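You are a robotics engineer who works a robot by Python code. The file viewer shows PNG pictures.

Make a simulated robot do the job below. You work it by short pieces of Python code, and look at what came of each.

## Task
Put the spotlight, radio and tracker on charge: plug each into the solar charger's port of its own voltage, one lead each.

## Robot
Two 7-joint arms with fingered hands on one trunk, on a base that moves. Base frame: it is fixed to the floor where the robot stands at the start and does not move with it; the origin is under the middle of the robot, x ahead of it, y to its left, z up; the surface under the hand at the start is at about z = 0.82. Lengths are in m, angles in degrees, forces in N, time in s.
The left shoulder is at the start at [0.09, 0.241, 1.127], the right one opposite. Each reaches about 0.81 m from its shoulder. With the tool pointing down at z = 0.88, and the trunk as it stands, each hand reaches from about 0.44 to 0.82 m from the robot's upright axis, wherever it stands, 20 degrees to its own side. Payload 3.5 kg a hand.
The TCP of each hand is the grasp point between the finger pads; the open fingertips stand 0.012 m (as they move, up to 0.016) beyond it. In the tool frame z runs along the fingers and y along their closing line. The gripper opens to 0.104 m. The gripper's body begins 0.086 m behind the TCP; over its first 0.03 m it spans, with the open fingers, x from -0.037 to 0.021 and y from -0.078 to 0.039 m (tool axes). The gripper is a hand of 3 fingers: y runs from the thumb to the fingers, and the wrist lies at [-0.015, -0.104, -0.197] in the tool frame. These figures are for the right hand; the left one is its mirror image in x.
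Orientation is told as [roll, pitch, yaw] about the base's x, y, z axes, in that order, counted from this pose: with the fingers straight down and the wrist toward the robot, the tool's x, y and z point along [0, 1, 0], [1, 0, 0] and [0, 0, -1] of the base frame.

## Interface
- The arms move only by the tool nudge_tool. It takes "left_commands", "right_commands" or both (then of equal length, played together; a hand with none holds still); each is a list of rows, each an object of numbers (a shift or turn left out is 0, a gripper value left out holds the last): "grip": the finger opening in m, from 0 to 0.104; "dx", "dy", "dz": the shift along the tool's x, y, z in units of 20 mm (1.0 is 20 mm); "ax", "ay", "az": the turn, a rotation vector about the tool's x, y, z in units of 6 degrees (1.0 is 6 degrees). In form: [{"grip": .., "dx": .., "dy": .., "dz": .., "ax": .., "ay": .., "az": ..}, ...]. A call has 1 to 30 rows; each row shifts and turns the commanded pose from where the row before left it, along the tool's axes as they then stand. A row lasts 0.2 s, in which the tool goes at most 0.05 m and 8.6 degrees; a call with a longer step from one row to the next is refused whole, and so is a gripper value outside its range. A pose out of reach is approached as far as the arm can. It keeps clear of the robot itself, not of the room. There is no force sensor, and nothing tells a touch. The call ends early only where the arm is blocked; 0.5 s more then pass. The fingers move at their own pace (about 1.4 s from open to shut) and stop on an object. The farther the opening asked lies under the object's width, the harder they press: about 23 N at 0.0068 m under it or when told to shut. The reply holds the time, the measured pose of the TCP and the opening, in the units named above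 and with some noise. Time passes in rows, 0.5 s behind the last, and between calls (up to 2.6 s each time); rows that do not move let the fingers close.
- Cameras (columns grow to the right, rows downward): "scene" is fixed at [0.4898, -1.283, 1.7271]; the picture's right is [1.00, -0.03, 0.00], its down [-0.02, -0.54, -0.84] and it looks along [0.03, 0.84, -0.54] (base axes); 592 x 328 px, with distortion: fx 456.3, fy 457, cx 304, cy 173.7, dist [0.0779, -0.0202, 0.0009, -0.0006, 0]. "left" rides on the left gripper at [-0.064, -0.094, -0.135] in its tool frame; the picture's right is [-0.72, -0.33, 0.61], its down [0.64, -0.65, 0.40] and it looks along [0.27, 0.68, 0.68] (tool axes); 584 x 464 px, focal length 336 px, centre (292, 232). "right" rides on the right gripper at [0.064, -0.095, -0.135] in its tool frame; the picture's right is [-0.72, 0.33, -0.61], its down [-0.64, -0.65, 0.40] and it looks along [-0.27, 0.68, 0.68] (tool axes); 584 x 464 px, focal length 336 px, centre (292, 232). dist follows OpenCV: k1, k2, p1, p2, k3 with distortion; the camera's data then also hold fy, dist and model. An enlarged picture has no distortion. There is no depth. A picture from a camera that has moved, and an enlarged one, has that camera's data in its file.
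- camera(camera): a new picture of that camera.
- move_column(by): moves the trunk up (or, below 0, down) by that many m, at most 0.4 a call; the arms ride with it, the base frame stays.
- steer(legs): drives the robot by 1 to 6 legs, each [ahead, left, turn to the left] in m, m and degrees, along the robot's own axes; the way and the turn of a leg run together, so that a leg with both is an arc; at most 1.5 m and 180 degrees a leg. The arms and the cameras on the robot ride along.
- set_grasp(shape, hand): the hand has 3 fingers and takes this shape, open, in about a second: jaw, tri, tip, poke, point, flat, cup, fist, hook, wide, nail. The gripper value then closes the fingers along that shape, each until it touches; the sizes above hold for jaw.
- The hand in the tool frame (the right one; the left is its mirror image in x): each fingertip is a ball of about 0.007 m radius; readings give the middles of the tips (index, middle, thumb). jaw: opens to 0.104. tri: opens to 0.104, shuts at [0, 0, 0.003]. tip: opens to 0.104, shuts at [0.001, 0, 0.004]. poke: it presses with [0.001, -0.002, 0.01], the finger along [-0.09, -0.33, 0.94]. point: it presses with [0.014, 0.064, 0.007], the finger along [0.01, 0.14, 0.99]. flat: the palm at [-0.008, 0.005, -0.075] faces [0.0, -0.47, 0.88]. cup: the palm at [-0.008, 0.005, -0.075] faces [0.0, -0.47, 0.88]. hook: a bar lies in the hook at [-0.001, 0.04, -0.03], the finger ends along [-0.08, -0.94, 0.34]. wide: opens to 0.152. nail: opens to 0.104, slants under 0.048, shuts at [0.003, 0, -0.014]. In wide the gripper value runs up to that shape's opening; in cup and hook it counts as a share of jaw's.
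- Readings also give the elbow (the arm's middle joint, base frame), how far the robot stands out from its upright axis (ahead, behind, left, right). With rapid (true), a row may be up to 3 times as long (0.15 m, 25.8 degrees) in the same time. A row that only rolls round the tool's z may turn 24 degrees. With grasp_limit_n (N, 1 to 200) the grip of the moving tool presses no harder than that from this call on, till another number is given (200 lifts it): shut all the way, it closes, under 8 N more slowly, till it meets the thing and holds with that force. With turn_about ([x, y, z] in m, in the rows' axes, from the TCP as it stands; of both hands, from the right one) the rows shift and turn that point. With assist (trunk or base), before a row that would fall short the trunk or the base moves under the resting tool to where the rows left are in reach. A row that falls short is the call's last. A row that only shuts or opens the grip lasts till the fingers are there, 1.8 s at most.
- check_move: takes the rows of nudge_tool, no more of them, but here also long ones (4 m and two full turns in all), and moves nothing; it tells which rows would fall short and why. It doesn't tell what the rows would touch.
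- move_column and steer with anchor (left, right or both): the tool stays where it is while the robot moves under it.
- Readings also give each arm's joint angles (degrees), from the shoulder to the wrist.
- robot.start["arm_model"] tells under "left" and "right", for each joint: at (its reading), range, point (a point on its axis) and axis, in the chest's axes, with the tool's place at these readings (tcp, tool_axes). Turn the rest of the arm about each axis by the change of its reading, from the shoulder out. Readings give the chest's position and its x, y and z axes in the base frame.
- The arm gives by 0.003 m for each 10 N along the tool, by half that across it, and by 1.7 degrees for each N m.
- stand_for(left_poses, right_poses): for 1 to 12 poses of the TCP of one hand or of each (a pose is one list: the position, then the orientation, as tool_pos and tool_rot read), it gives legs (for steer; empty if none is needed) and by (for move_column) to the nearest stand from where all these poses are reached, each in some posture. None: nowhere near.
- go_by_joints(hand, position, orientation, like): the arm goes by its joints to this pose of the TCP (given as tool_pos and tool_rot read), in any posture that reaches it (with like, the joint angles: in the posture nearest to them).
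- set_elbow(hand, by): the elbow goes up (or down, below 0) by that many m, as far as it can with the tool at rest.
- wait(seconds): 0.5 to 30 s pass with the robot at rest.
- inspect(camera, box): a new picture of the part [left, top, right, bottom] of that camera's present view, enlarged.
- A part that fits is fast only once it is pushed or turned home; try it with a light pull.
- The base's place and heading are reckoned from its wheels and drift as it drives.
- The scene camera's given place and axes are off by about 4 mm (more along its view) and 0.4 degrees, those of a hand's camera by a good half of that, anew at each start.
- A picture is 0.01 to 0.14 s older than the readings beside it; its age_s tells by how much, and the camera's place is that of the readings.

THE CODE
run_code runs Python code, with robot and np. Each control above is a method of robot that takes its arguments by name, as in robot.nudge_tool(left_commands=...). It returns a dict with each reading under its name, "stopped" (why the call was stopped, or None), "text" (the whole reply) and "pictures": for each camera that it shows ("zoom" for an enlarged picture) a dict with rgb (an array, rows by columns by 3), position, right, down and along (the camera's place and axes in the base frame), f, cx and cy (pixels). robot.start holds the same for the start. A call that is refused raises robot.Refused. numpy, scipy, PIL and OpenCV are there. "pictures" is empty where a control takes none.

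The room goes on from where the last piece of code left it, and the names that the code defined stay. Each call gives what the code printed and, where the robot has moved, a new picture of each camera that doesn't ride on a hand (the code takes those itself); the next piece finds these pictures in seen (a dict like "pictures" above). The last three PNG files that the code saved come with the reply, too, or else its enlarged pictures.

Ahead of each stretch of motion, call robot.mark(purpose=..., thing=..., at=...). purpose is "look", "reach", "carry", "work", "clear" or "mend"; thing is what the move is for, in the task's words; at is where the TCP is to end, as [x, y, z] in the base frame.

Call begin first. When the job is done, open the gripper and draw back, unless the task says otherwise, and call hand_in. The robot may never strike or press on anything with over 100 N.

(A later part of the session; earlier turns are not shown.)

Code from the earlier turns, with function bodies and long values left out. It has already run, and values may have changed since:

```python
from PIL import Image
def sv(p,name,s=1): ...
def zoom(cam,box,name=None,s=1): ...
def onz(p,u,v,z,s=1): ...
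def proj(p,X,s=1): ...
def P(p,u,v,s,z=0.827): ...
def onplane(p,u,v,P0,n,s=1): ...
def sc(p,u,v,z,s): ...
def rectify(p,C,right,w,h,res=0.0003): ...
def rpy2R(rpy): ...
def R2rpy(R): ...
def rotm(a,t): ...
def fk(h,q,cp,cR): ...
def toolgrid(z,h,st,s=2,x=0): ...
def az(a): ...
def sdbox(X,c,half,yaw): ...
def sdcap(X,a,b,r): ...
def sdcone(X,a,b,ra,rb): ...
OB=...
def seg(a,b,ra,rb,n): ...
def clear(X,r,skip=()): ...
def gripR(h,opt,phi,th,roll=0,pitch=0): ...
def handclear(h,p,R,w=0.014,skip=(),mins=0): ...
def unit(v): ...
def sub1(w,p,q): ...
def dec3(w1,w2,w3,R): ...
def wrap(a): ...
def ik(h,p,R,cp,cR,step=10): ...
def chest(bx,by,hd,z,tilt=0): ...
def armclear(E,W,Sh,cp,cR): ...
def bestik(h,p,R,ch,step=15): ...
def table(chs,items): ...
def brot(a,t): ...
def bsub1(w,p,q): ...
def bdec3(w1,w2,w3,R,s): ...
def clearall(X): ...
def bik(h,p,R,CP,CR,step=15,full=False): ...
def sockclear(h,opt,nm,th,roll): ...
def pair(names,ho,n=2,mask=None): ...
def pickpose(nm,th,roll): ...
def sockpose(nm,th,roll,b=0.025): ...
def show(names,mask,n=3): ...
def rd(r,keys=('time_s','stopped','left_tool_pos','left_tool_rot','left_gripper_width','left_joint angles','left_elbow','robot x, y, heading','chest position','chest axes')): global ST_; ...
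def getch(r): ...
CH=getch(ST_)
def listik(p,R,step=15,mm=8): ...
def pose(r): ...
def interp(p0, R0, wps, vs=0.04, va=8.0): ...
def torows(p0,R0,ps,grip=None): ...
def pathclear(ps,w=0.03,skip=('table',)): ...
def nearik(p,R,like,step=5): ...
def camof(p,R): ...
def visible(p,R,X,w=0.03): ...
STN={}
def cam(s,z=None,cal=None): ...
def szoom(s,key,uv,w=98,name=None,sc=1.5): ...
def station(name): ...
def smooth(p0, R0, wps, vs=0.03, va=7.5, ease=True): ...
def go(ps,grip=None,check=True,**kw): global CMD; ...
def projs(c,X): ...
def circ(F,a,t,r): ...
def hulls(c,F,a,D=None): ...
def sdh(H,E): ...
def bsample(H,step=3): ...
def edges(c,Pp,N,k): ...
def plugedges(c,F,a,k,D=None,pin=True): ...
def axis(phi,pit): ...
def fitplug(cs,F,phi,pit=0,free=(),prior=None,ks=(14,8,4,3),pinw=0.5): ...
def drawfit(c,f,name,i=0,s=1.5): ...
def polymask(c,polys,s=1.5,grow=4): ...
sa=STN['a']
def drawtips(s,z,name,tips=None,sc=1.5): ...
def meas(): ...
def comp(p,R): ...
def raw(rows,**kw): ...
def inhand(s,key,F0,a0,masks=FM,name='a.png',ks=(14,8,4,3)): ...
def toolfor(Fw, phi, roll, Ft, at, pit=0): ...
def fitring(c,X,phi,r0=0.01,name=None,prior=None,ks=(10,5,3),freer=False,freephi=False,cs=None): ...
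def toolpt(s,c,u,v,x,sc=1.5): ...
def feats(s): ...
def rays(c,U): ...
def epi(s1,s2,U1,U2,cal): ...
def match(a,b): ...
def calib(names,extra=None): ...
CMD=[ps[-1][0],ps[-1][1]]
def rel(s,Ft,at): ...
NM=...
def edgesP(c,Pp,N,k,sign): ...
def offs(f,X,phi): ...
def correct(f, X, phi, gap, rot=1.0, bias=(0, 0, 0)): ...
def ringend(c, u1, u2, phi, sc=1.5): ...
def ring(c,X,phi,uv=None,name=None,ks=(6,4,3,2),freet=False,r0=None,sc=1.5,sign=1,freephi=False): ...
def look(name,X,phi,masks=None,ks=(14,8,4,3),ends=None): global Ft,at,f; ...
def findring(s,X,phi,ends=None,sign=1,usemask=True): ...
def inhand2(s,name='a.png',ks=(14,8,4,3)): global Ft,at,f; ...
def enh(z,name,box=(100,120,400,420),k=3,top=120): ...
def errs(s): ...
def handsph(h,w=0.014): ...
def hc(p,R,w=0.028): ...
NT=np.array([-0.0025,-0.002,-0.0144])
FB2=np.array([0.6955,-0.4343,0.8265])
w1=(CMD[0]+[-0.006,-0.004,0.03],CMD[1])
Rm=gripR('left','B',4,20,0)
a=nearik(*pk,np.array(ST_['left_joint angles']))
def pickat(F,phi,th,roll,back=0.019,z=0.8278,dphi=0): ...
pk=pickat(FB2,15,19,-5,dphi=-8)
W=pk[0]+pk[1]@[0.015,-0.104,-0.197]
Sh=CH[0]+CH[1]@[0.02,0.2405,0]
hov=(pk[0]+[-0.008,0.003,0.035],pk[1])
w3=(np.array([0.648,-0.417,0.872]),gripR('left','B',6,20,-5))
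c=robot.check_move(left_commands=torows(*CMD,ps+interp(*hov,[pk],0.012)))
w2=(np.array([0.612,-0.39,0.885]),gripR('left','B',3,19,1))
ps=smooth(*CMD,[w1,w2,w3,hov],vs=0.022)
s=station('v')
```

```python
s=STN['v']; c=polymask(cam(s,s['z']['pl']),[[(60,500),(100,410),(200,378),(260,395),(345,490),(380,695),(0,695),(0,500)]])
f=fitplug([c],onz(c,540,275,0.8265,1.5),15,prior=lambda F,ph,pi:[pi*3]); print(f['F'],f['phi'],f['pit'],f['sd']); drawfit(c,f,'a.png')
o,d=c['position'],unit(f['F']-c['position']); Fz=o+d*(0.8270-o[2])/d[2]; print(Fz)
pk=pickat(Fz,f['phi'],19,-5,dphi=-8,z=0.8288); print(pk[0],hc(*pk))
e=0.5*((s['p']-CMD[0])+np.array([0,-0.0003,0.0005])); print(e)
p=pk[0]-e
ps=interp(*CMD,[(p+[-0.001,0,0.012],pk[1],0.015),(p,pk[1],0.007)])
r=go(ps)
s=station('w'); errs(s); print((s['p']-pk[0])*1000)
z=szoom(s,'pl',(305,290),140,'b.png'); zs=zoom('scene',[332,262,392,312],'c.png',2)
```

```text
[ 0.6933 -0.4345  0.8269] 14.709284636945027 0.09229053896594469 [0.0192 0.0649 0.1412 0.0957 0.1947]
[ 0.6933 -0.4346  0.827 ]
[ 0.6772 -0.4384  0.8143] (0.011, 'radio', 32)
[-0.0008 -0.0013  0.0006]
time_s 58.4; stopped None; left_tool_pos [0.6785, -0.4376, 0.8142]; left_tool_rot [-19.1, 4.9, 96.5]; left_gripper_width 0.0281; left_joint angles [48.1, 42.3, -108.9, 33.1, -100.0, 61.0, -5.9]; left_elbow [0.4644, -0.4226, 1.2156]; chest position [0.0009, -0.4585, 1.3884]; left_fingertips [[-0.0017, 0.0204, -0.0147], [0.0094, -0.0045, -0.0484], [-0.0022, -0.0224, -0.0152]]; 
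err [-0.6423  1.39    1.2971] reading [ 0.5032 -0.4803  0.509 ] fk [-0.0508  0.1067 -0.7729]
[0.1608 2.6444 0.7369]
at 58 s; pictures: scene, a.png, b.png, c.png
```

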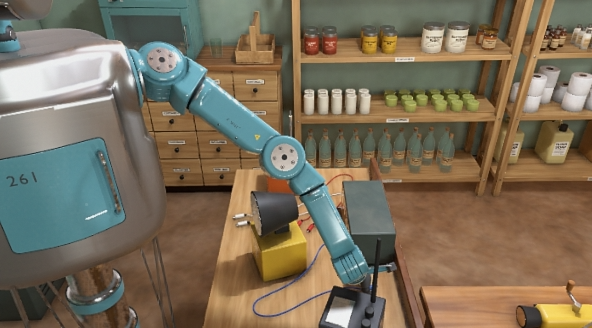

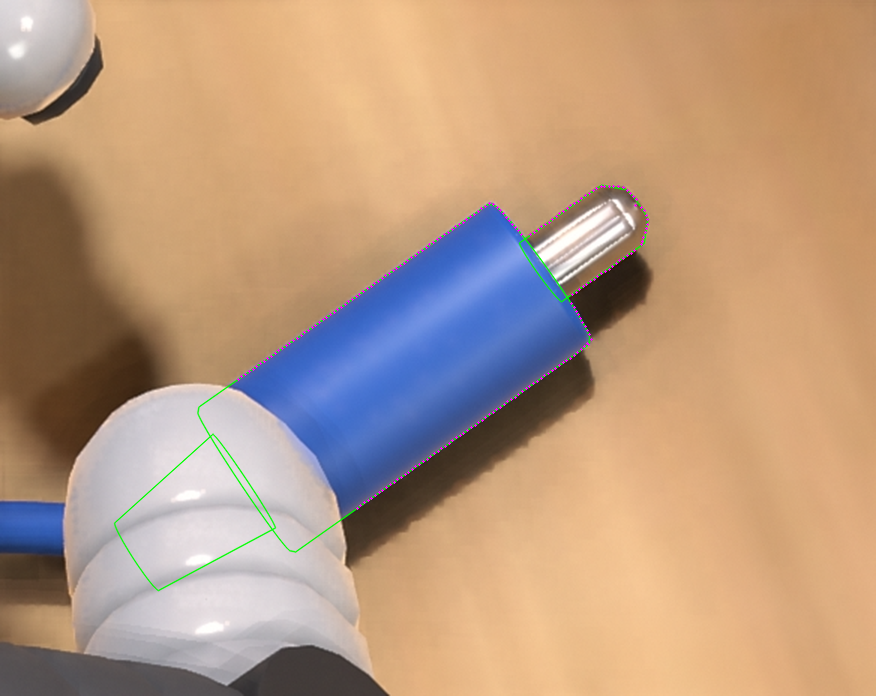

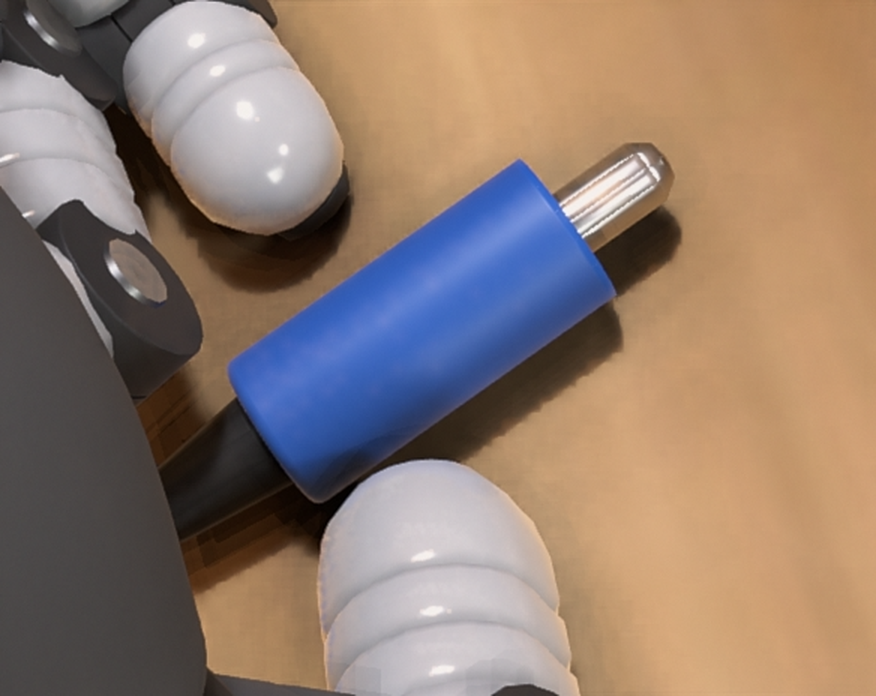

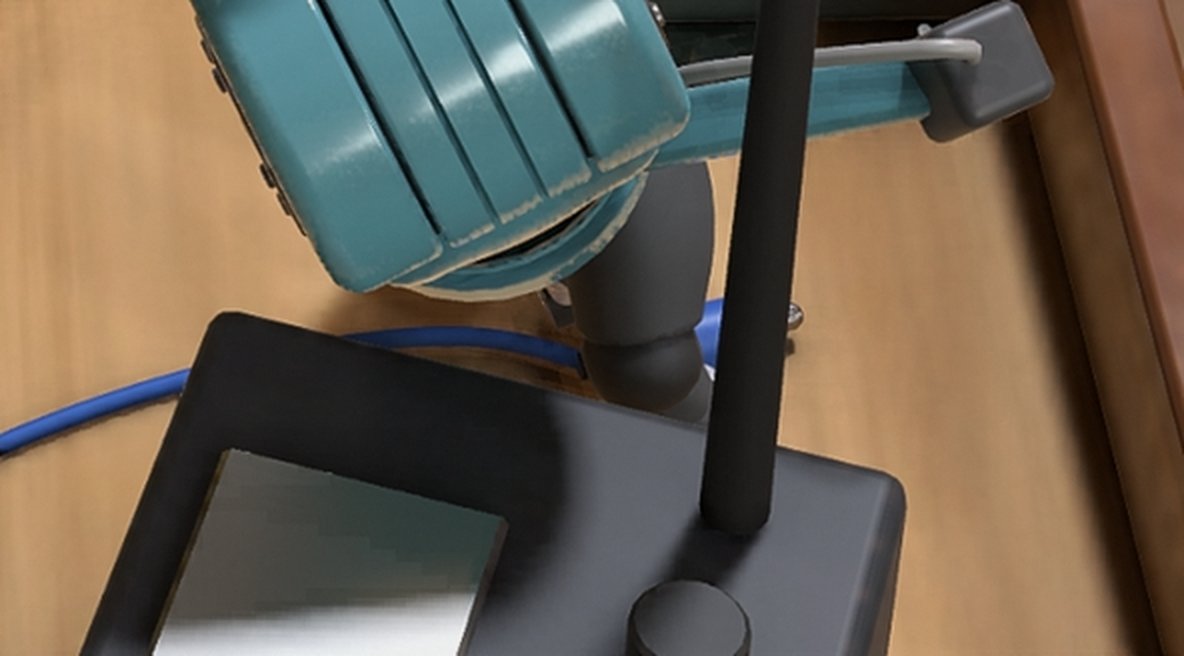

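```python
ps=[(CMD[0]+[0,-0.0008,-0.0008],CMD[1])]
r=raw(torows(*CMD,ps)+[dict(grip=0.0)],grasp_limit_n=5); CMD=[ps[-1][0],ps[-1][1]]
s=station('x'); errs(s); szoom(s,'pl',(312,282),120)
Ft=np.array([-0.0207,-0.001,-0.0075]); at=s['R'].T@az(13)
Ft,at,f=inhand(s,'pl',Ft,at,masks=NM,name='a.png',ks=(26,14,8,4,3)); rel(s,Ft,at)
```

```text
time_s 60.2; stopped None; left_tool_pos [0.6793, -0.4372, 0.8138]; left_tool_rot [-19.2, 4.9, 96.5]; left_gripper_width 0.0094; left_joint angles [47.9, 42.0, -108.8, 32.4, -99.9, 60.9, -6.2]; left_elbow [0.4621, -0.4258, 1.215]; chest position [0.0012, -0.4584, 1.3884]; left_fingertips [[-0.0032, 0.01, -0.0142], [0.0095, -0.0046, -0.0523], [-0.0017, -0.0129, -0.0151]]; 
err [0.8603 0.7675 0.434 ] reading [1.3032 0.7197 0.909 ] fk [ 0.8349  1.3091 -0.6187]
world F [ 0.6956 -0.4349  0.8261] phi 10.02 pit 0.56 | tool F [-20.1375  -0.7205  -6.4748] tilt 18.29 side 3.47 sd [0.0285 0.0764 0.1315 0.2205 0.3734] 169
['back 17.8 side 11.8 up 2.0', 'back 20.9 side -10.9 up 2.4']
at 60 s; pictures: scene, a.png
```

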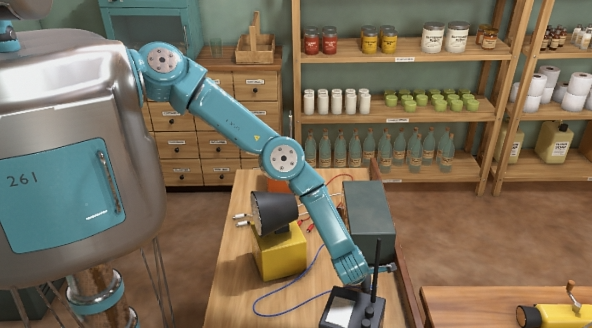

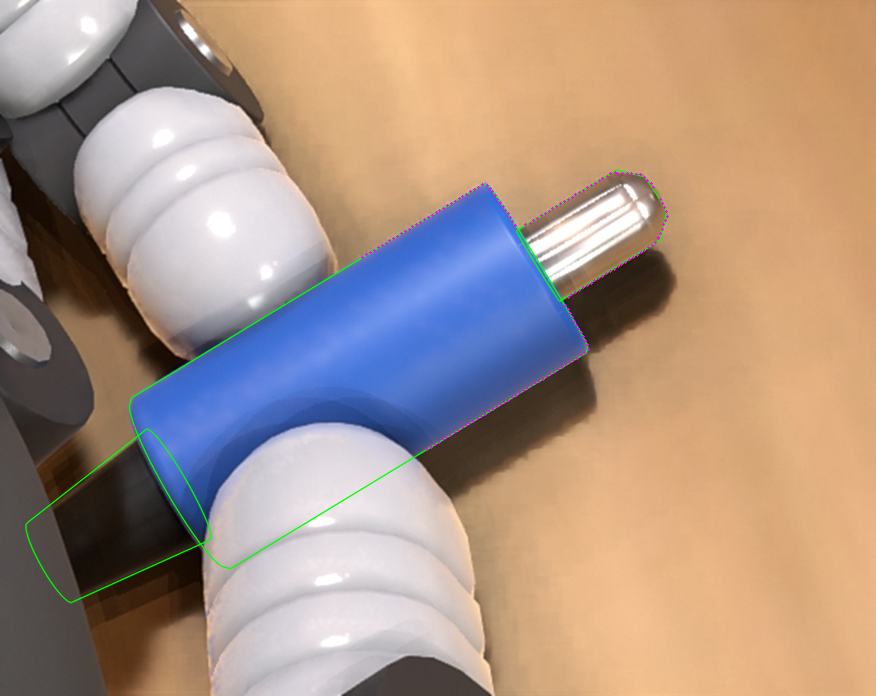

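```python
robot.mark(purpose='carry',thing='blue lead, second plug, to the radio',at=[0.54,-0.57,0.853])
ps=interp(*CMD,[(CMD[0]+[-0.001,0.001,0.017],CMD[1],0.009)])
r=go(ps,grip=0.0,grasp_limit_n=10)
s=station('y'); errs(s); szoom(s,'pl',(312,282),120)
Ft,at,f=inhand(s,'pl',Ft+[0.0005,-0.001,0.002],at,masks=NM,name='a.png',ks=(26,14,8,4,3)); rel(s,Ft,at)
SR=np.array([0.5559,-0.577,0.86]); o=ring(cam(sa,sa['z']['radio']),SR,-21,(430,353),'b.png',freephi=True,ks=(14,8,4,2)); print(o)
```

```text
time_s 61.1; stopped None; left_tool_pos [0.6772, -0.4376, 0.8307]; left_tool_rot [-19.1, 5.1, 96.5]; left_gripper_width 0.0071; left_joint angles [51.5, 47.4, -110.3, 43.2, -102.8, 62.8, -1.0]; left_elbow [0.4781, -0.4141, 1.2357]; chest position [0.0021, -0.4595, 1.3893]; left_fingertips [[-0.0025, 0.0097, -0.0124], [0.0085, -0.0033, -0.0561], [-0.0017, -0.0129, -0.0151]]; 
err [-0.0083 -1.1338  0.5077] reading [ 0.2032 -0.6803  0.809 ] fk [ 1.1777 -1.005  -0.0117]
world F [ 0.6939 -0.4367  0.8416] phi 7.14 pit 0.44 | tool F [-19.6721  -1.5376  -4.9262] tilt 18.66 side 0.62 sd [0.0351 0.0744 0.1348 0.227  0.3936] 170
['back 18.5 side 11.4 up 1.6', 'back 20.4 side -11.1 up 3.9']
(array([ 0.5575, -0.5762,  0.8556]), -21.17, 0.1, 0.191, 306)
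at 61 s; pictures: scene, a.png, b.png
```

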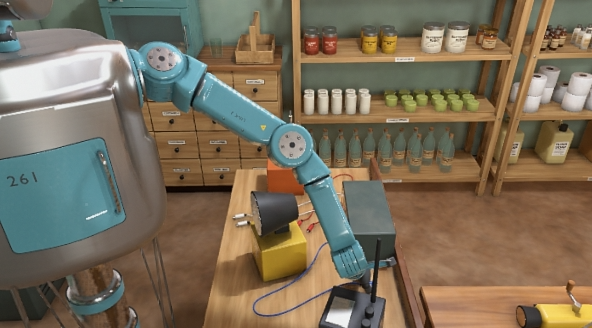

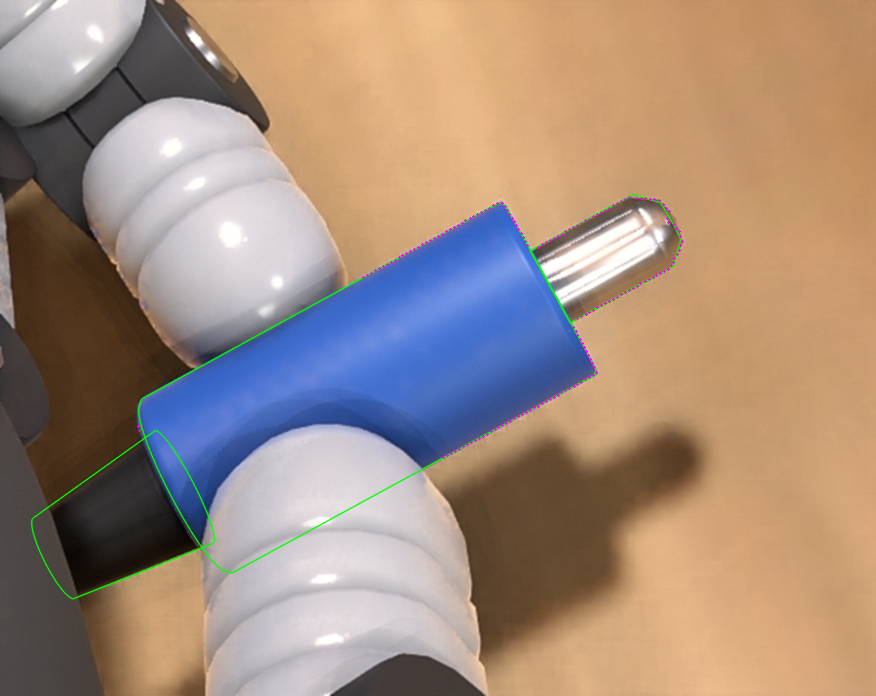

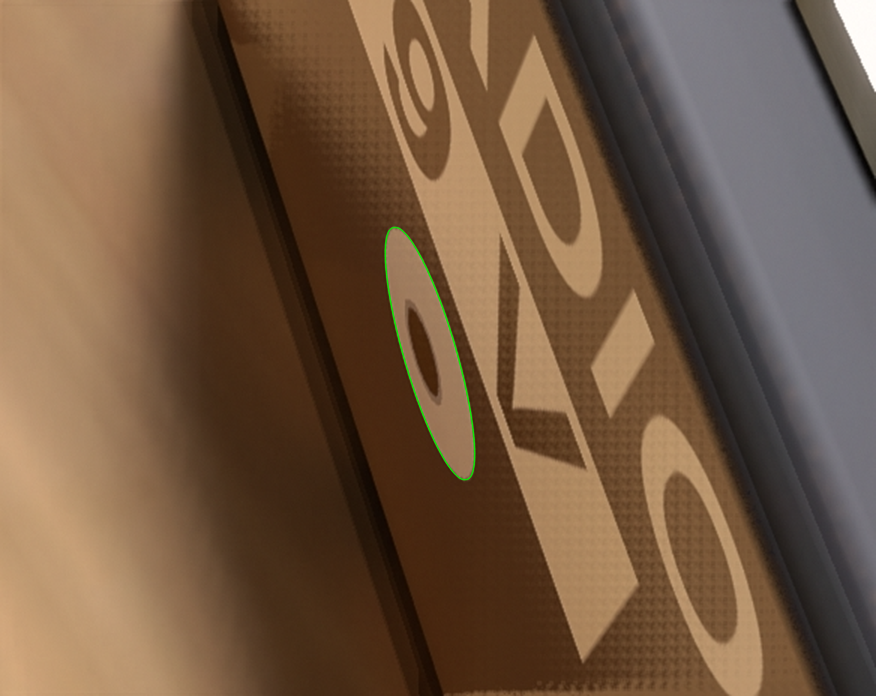

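```python
RR=0.00962
SR=np.array([0.5559,-0.577,0.8605]); phiR=-21.1
Fs=np.array([-0.0196,-0.0025,-0.0032])
pre=toolfor(SR-0.021*az(phiR),phiR,-3,Fs,at)
wp=[toolfor([0.635,-0.44,0.872],2,-5,Fs,at),toolfor([0.556,-0.468,0.878],-10,-5,Fs,at),toolfor([0.535,-0.525,0.868],-18,-4,Fs,at),pre]
ps=smooth(*CMD,wp,vs=0.02); print([hc(*q,0.008) for q in ps])
print([round(float(OB['radio'](p+R@(Fs+0.009*at))),3) for p,R in ps]); print(nearik(*pre,np.array(ST_['left_joint angles']))[:2])
r=go(ps)
s,X=look('z',SR,phiR,ks=(24,14,8,4,3)); rel(s,Ft,at); sv(s['full'],'c.png',1.5)
```

```text
[(0.023, 'radio', 32), (0.028, 'radio ant', 35), (0.025, 'radio ant', 35), (0.03, 'radio ant', 35), (0.038, 'radio', 2), (0.034, 'spot', 23), (0.035, 'spot', 23), (0.041, 'spot', 23), (0.052, 'radio', 2), (0.051, 'radio', 2), (0.045, 'radio', 2), (0.039, 'radio', 10), (0.032, 'radio', 10)]
[0.12, 0.114, 0.107, 0.098, 0.086, 0.07, 0.058, 0.048, 0.037, 0.032, 0.025, 0.019, 0.013]
(array([  60.1242,   42.1799, -116.526 ,   82.5353, -126.0673,   79.4694,   19.9893]), np.float64(30.47400048846933))
time_s 64.0; stopped None; left_tool_pos [0.5188, -0.5604, 0.8491]; left_tool_rot [-18.3, 2.8, 68.5]; left_gripper_width 0.0079; left_joint angles [60.3, 41.7, -117.2, 82.0, -125.3, 79.0, 20.1]; left_elbow [0.4765, -0.4552, 1.2503]; chest position [0.0021, -0.4598, 1.3889]; left_fingertips [[-0.003, 0.0105, -0.0145], [0.0093, -0.0019, -0.0577], [-0.0017, -0.0129, -0.0151]]; 
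err [-1.8865  0.1128 -1.3438] [ 0.3349 -0.2333  0.1904]
world F [ 0.5346 -0.5681  0.8601] phi -21.39 pit -0.31 | tool F [-19.6126  -1.3601  -4.3445] tilt 18.66 side 0.16 sd [0.0389 0.0791 0.1352 0.2297 0.3749] 162
ring (array([ 0.5559, -0.5769,  0.8613]), -21.1, 0.1, 0.258, 342)
tip gap 13.9 left 0.5 up -1.3 | dphi -0.3 pit -0.3
['back 19.0 side 11.9 up 4.3', 'back 20.4 side -11.5 up 4.5']
at 64 s; pictures: scene, a.png, b.png, c.png
```

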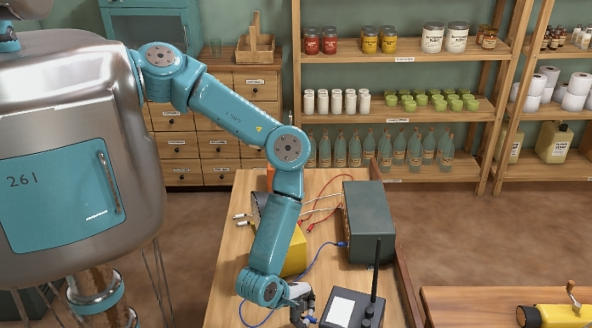

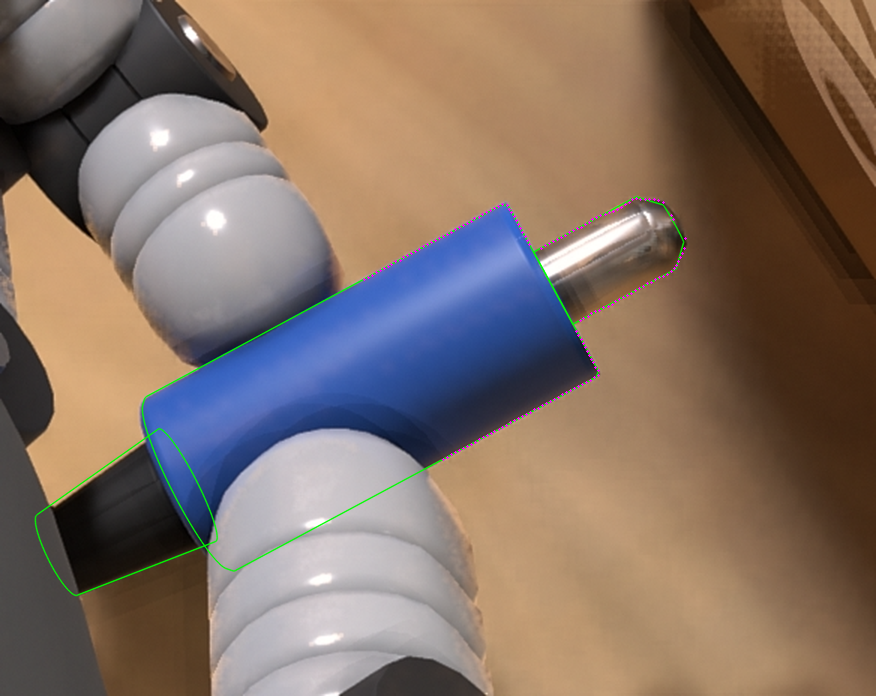

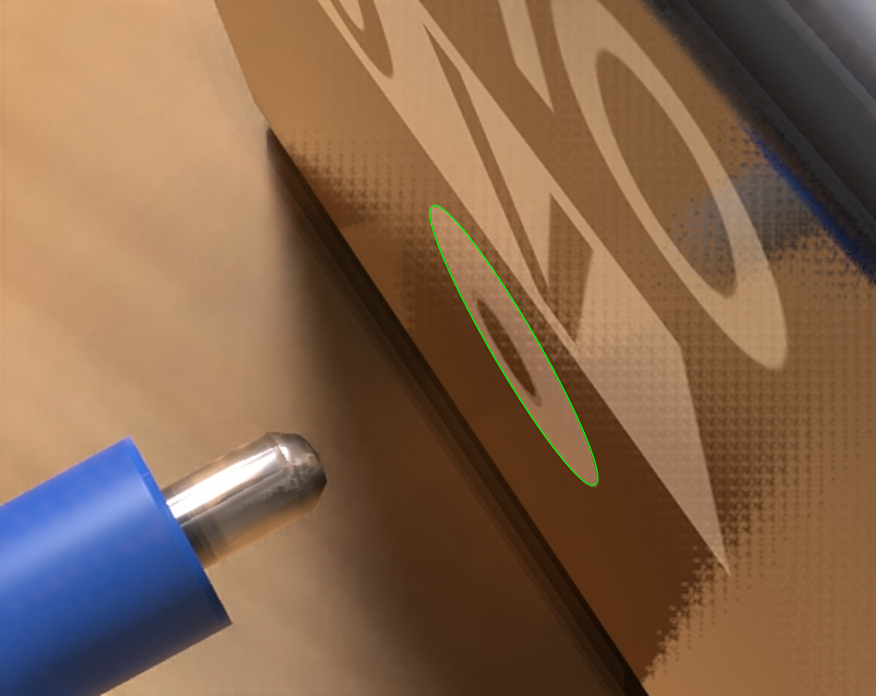

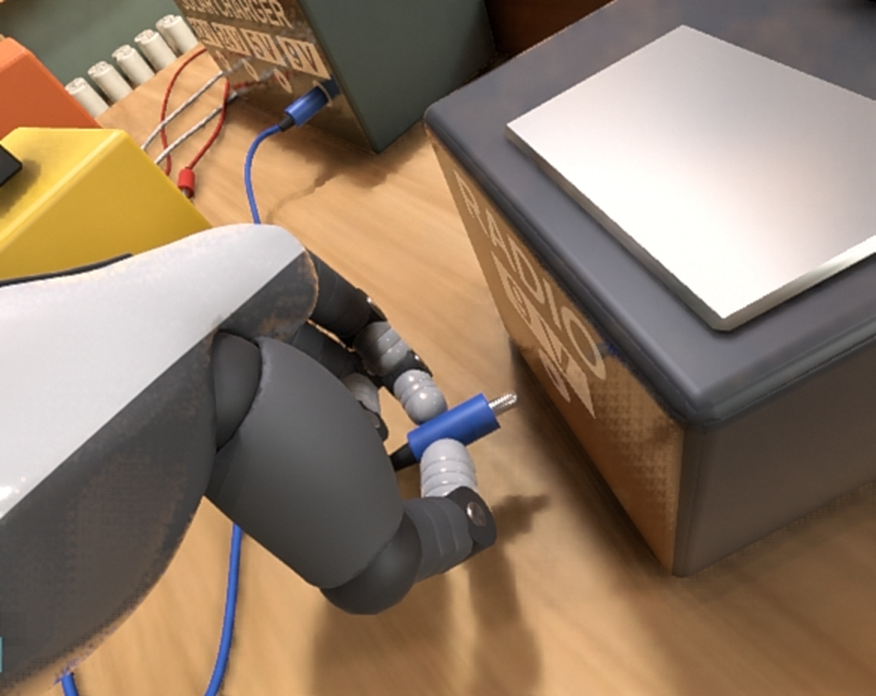

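```python
robot.mark(purpose='work',thing='blue plug into the radio',at=[0.539,-0.568,0.851])
zs0=zoom('scene',[315,285,375,328])
w=correct(f,X,phiR,0.0028); r=go(interp(*CMD,[w+(0.006,)]))
s,X=look('aa',X,phiR)
```

```text
time_s 64.7; stopped None; left_tool_pos [0.5297, -0.5652, 0.8521]; left_tool_rot [-19.1, 3.2, 68.4]; left_gripper_width 0.0079; left_joint angles [61.0, 42.1, -117.0, 80.9, -125.4, 78.5, 18.8]; left_elbow [0.4794, -0.4554, 1.2563]; chest position [0.0021, -0.4594, 1.3889]; left_fingertips [[-0.003, 0.0105, -0.0145], [0.0093, -0.0019, -0.0577], [-0.0017, -0.0129, -0.0151]]; 
err [-1.313  -0.2966  0.7374] [-0.0133  0.0955 -0.2258]
world F [ 0.5453 -0.5731  0.8638] phi -21.13 pit 0.58 | tool F [-19.7475  -1.4449  -4.6725] tilt 18.41 side 0.51 sd [0.0443 0.0966 0.1597 0.2747 0.4308] 170
ring (array([ 0.5558, -0.5764,  0.8597]), -21.1, 0.1, 0.262, 298)
tip gap 1.9 left -0.7 up 4.3 | dphi -0.0 pit 0.6
at 65 s; pictures: scene, a.png, b.png
```

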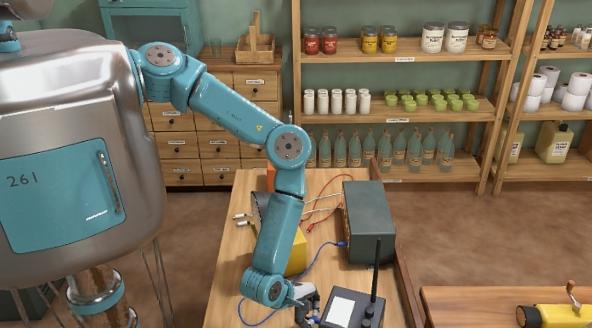

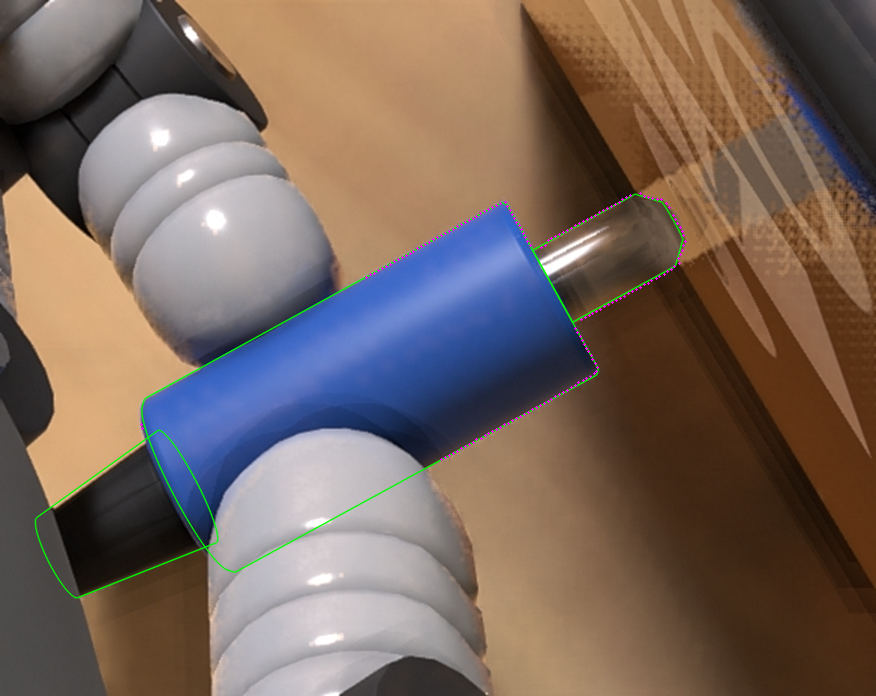

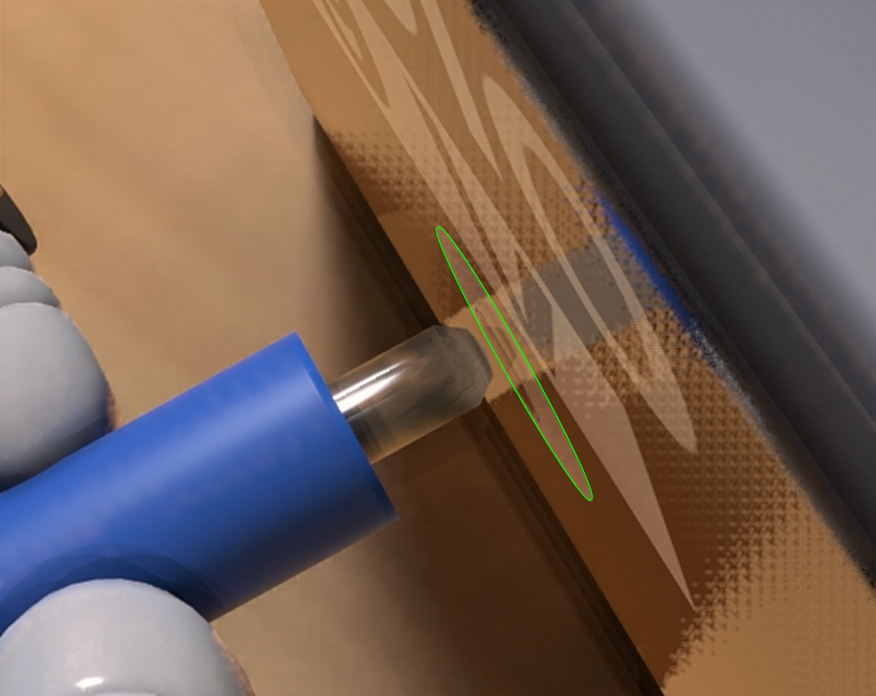

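```python
aR=az(phiR); Xr=np.array([0.5559,-0.5769,0.8610])
r=go([(CMD[0]+[0,0,-0.0028],CMD[1])])
s,X=look('ab',Xr,phiR); offs(f,Xr,phiR)
def cross_along(s,f,X,phi):
    a=az(phi); v=s['c']-X; v=unit(v-a*(v@a)); n=np.cross(v,a); n=n if n[2]>0 else -n; d=f['F']+0.0091*f['a']-X; print('cross %.1f toward camera %.1f'%(d@n*1000,d@v*1000)); return n,v,d@n,d@v
cross_along(s,f,X,phiR); cross_along(s,f,Xr,phiR)
```

```text
time_s 65.4; stopped None; left_tool_pos [0.5304, -0.5659, 0.8503]; left_tool_rot [-19.1, 3.2, 68.4]; left_gripper_width 0.0079; left_joint angles [60.5, 41.6, -117.0, 79.9, -125.5, 78.0, 18.7]; left_elbow [0.4746, -0.4564, 1.2514]; chest position [0.0021, -0.4596, 1.3889]; left_fingertips [[-0.003, 0.0105, -0.0145], [0.0093, -0.0019, -0.0577], [-0.0017, -0.0129, -0.0151]]; 
err [-0.2845  0.0704 -0.0089] [-0.0143 -0.0065 -0.1763]
world F [ 0.5463 -0.5728  0.8603] phi -21.23 pit 0.55 | tool F [-19.7575  -1.5004  -4.6804] tilt 18.45 side 0.36 sd [0.0563 0.0902 0.161  0.2638 0.4344] 165
ring (array([ 0.5565, -0.5761,  0.8602]), -21.1, 0.1, 0.236, 294)
tip gap 1.7 left -0.6 up 0.1 | dphi -0.1 pit 0.5
tip gap 1.4 left 0.4 up -0.6 | dphi -0.1 pit 0.5
cross -0.4 toward camera 0.4
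cross 0.0 toward camera -0.7
at 65 s; pictures: scene, a.png, b.png
```

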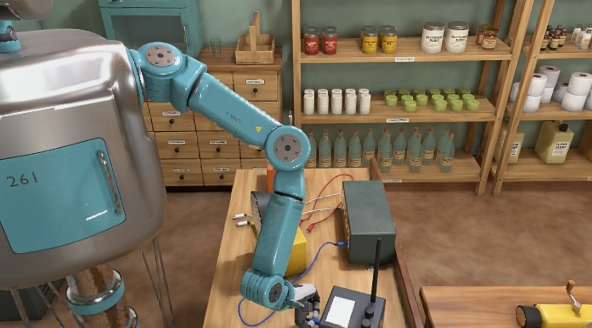

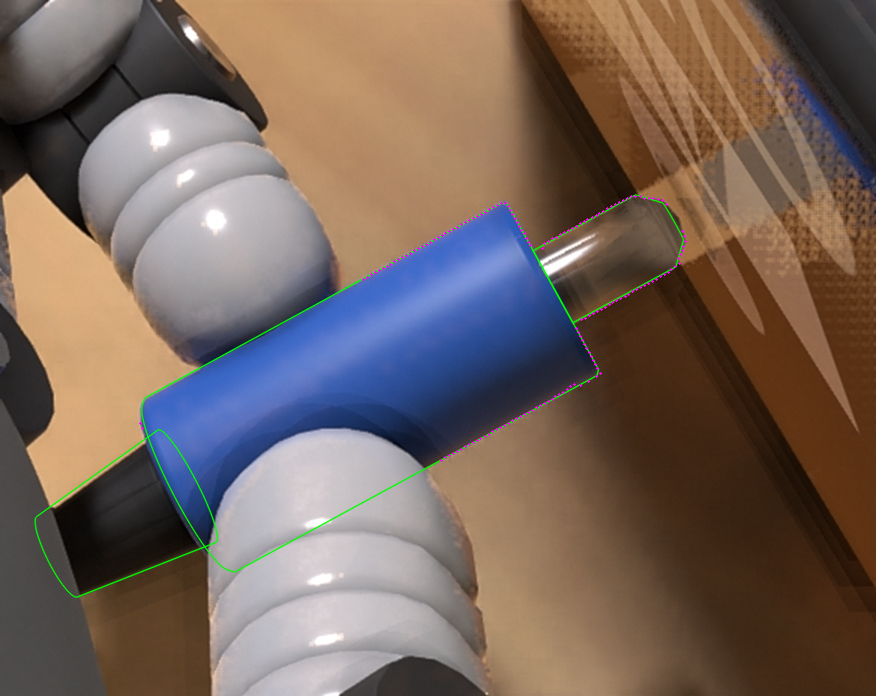

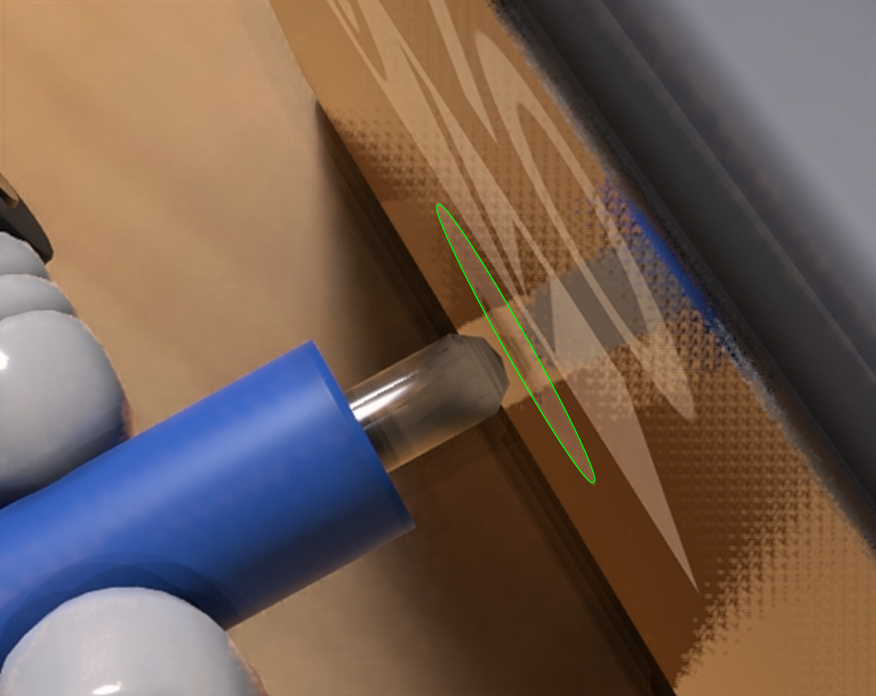

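```python
p1=CMD[0]+[0,0,0.0004]
r=go([(p1+d*aR,CMD[1]) for d in (0.0025,0.005,0.0075)])
s=station('ac'); errs(s); z=szoom(s,'port',(335,266),98); enh(z,'b.png',top=170); szoom(s,'pl',(312,282),120,'a.png')
def scdiff(z0,box,name='c.png'):
    z=zoom('scene',box); a=z0['rgb'].mean(2); b=z['rgb'].mean(2); Image.fromarray(np.stack([a,b,b],-1).astype(np.uint8)).resize((1184,656)).save(name); return z
zs=scdiff(zs0,[315,285,375,328])
```

```text
time_s 66.4; stopped None; left_tool_pos [0.5356, -0.5675, 0.8491]; left_tool_rot [-19.0, 3.2, 68.4]; left_gripper_width 0.0078; left_joint angles [61.8, 41.1, -118.7, 78.7, -124.1, 76.7, 17.9]; left_elbow [0.4777, -0.4595, 1.2587]; chest position [0.0017, -0.4592, 1.389]; left_fingertips [[-0.0035, 0.0093, -0.0142], [0.0093, -0.0019, -0.0577], [-0.0017, -0.0129, -0.0151]]; 
err [-2.2076  0.4689 -0.3339] reading [-2.3458  0.8543 -0.6948] fk [-1.4378 -0.5301 -0.2192]
at 66 s; pictures: scene, b.png, a.png, c.png
```

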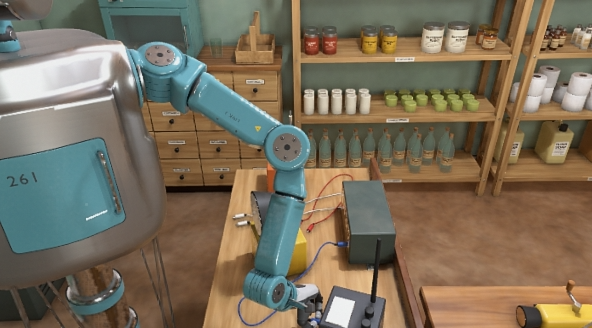

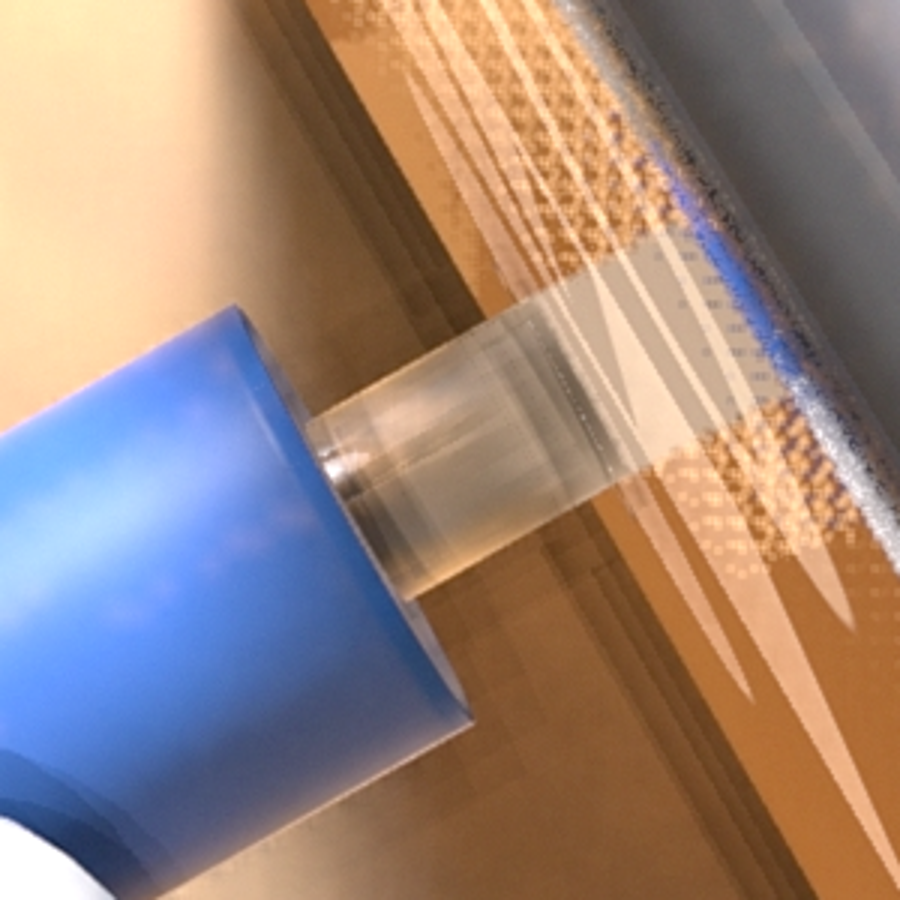

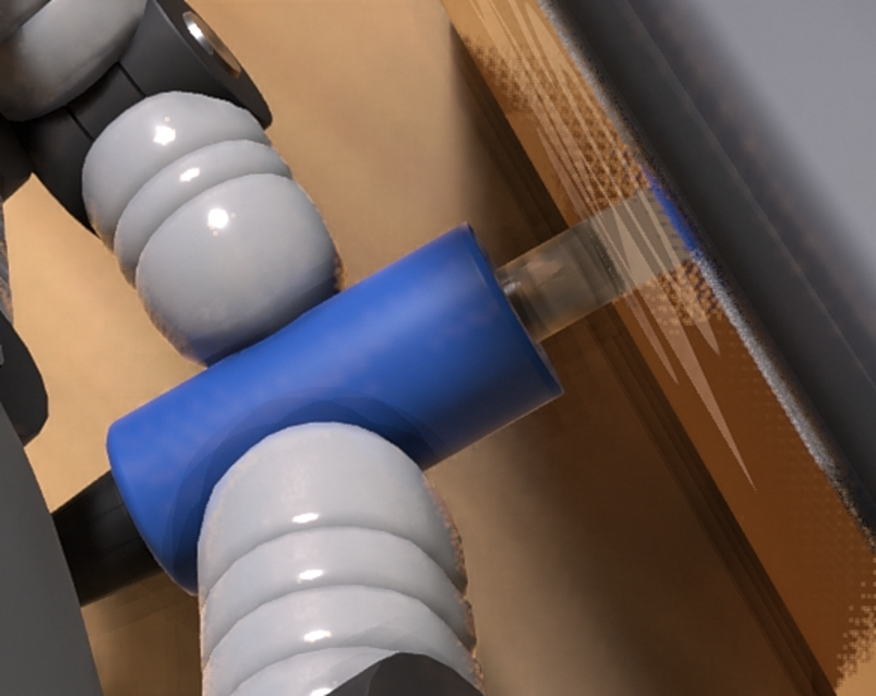

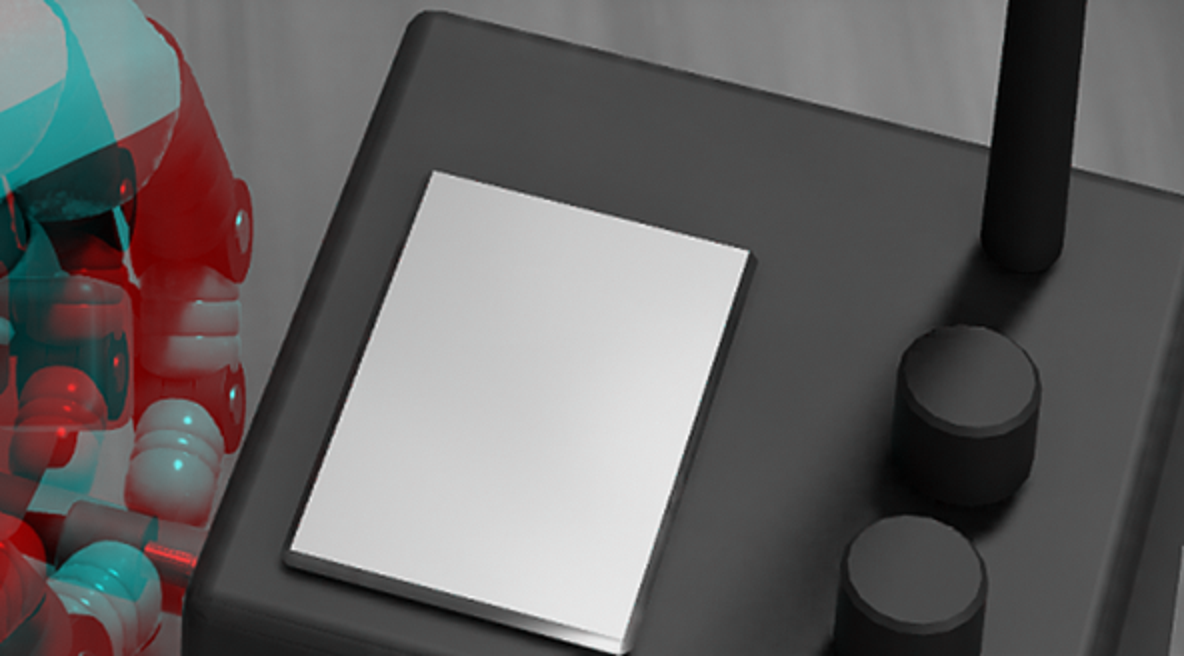

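```python
s=STN['ac']; v=s['c']-Xr; v=unit(v-aR*(v@aR))
p1=CMD[0]+0.0014*v-0.001*aR
r=go([(p1,CMD[1]),(p1,CMD[1])]+[(p1+d*aR,CMD[1]) for d in (0.003,0.006,0.009)],grip=0.0,grasp_limit_n=20)
s=station('ad'); errs(s); z=szoom(s,'port',(330,268),98); enh(z,'b.png',top=170); szoom(s,'pl',(312,282),120,'a.png')
zs=scdiff(zs0,[315,285,375,328])
```

```text
time_s 67.8; stopped None; left_tool_pos [0.5394, -0.5697, 0.8493]; left_tool_rot [-18.9, 3.0, 68.5]; left_gripper_width 0.0062; left_joint angles [61.8, 40.9, -118.5, 77.4, -123.5, 76.5, 16.8]; left_elbow [0.4747, -0.4625, 1.2549]; chest position [0.0007, -0.4569, 1.3903]; left_fingertips [[-0.0037, 0.0098, -0.0129], [0.009, -0.0027, -0.0583], [-0.0003, -0.0109, -0.0149]]; 
err [-6.5906  1.8987  0.476 ] reading [-5.749   2.2093 -1.6934] fk [-4.7837  4.2626  0.0724]
at 68 s; pictures: scene, b.png, a.png, c.png
```

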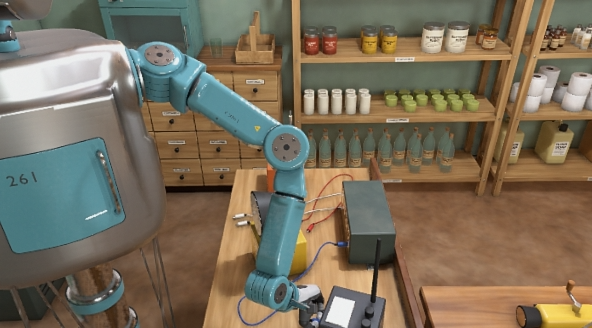

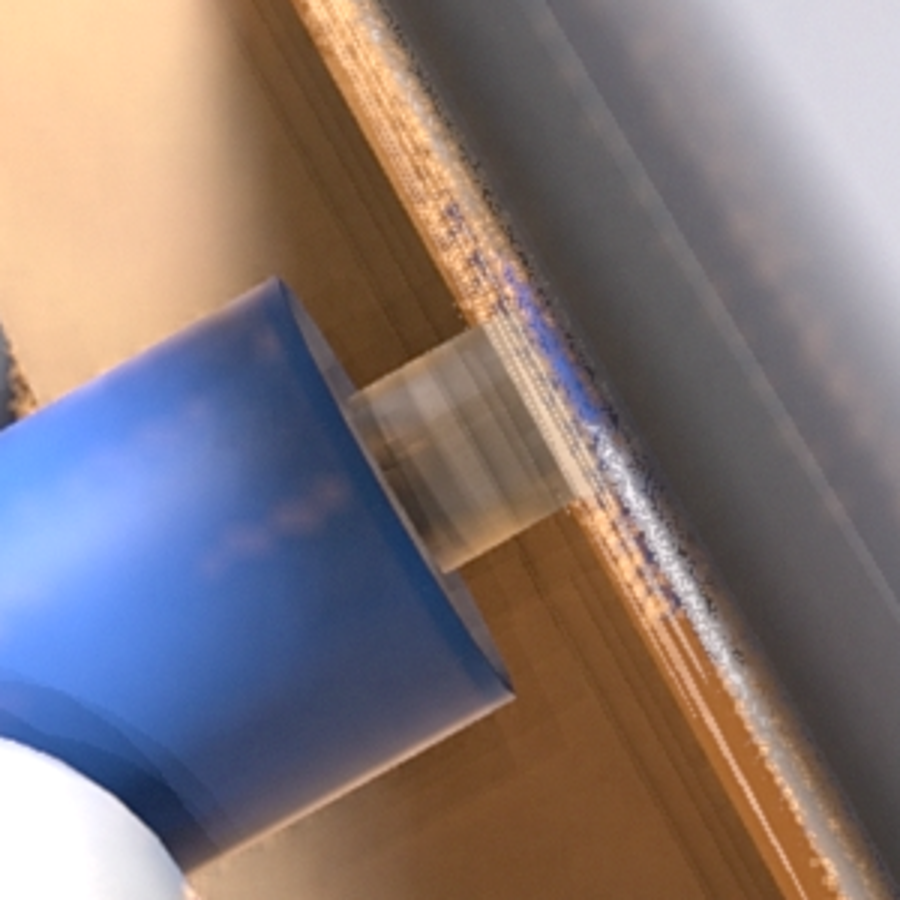

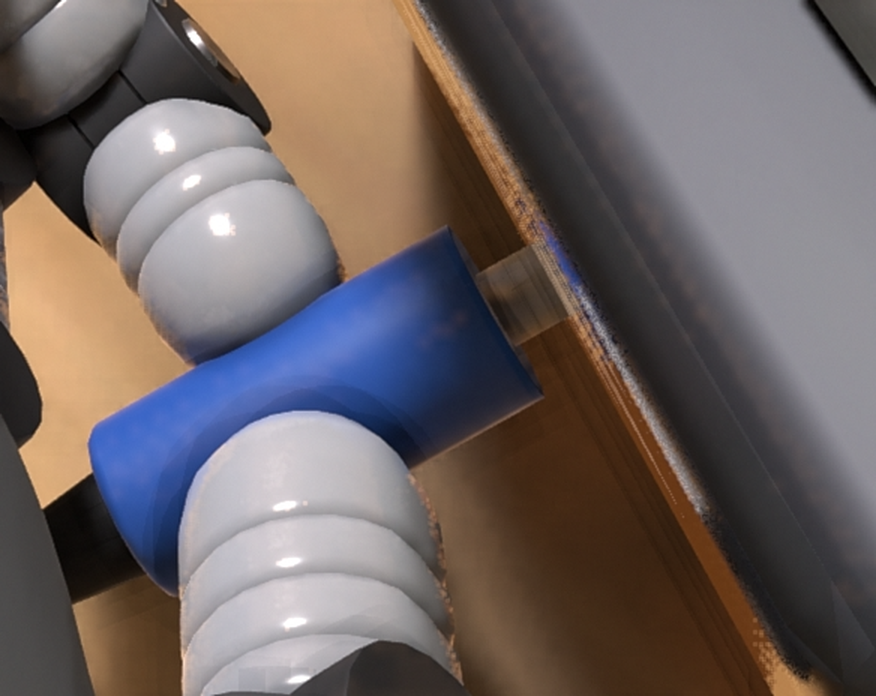

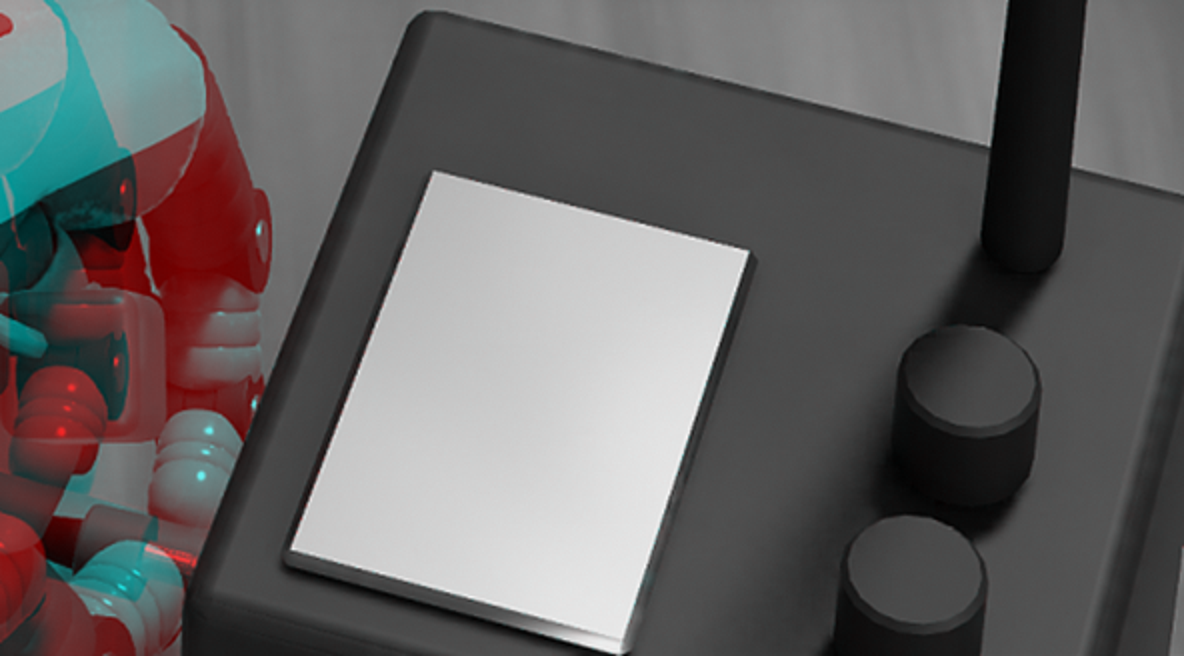

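```python
p1=CMD[0]+0.0008*v
r=go([(p1+d*aR,CMD[1]) for d in (0.001,0.0035)])
s=station('ae'); errs(s); z=szoom(s,'port',(325,270),98); enh(z,'b.png',top=170); szoom(s,'pl',(312,282),120,'a.png')
zs=scdiff(zs0,[315,285,375,328])
```

```text
time_s 68.6; stopped None; left_tool_pos [0.5437, -0.571, 0.8504]; left_tool_rot [-18.9, 3.0, 68.5]; left_gripper_width 0.0065; left_joint angles [61.9, 40.8, -118.3, 76.5, -123.2, 76.2, 15.9]; left_elbow [0.4786, -0.4608, 1.258]; chest position [0.0006, -0.4568, 1.3903]; left_fingertips [[-0.003, 0.0101, -0.0143], [0.009, -0.0027, -0.0583], [-0.0012, -0.011, -0.0166]]; 
err [-4.9358  1.9791 -2.2341] reading [-4.5655  2.555  -1.2783] fk [-4.18    3.6031 -0.0893]
at 69 s; pictures: scene, b.png, a.png, c.png
```

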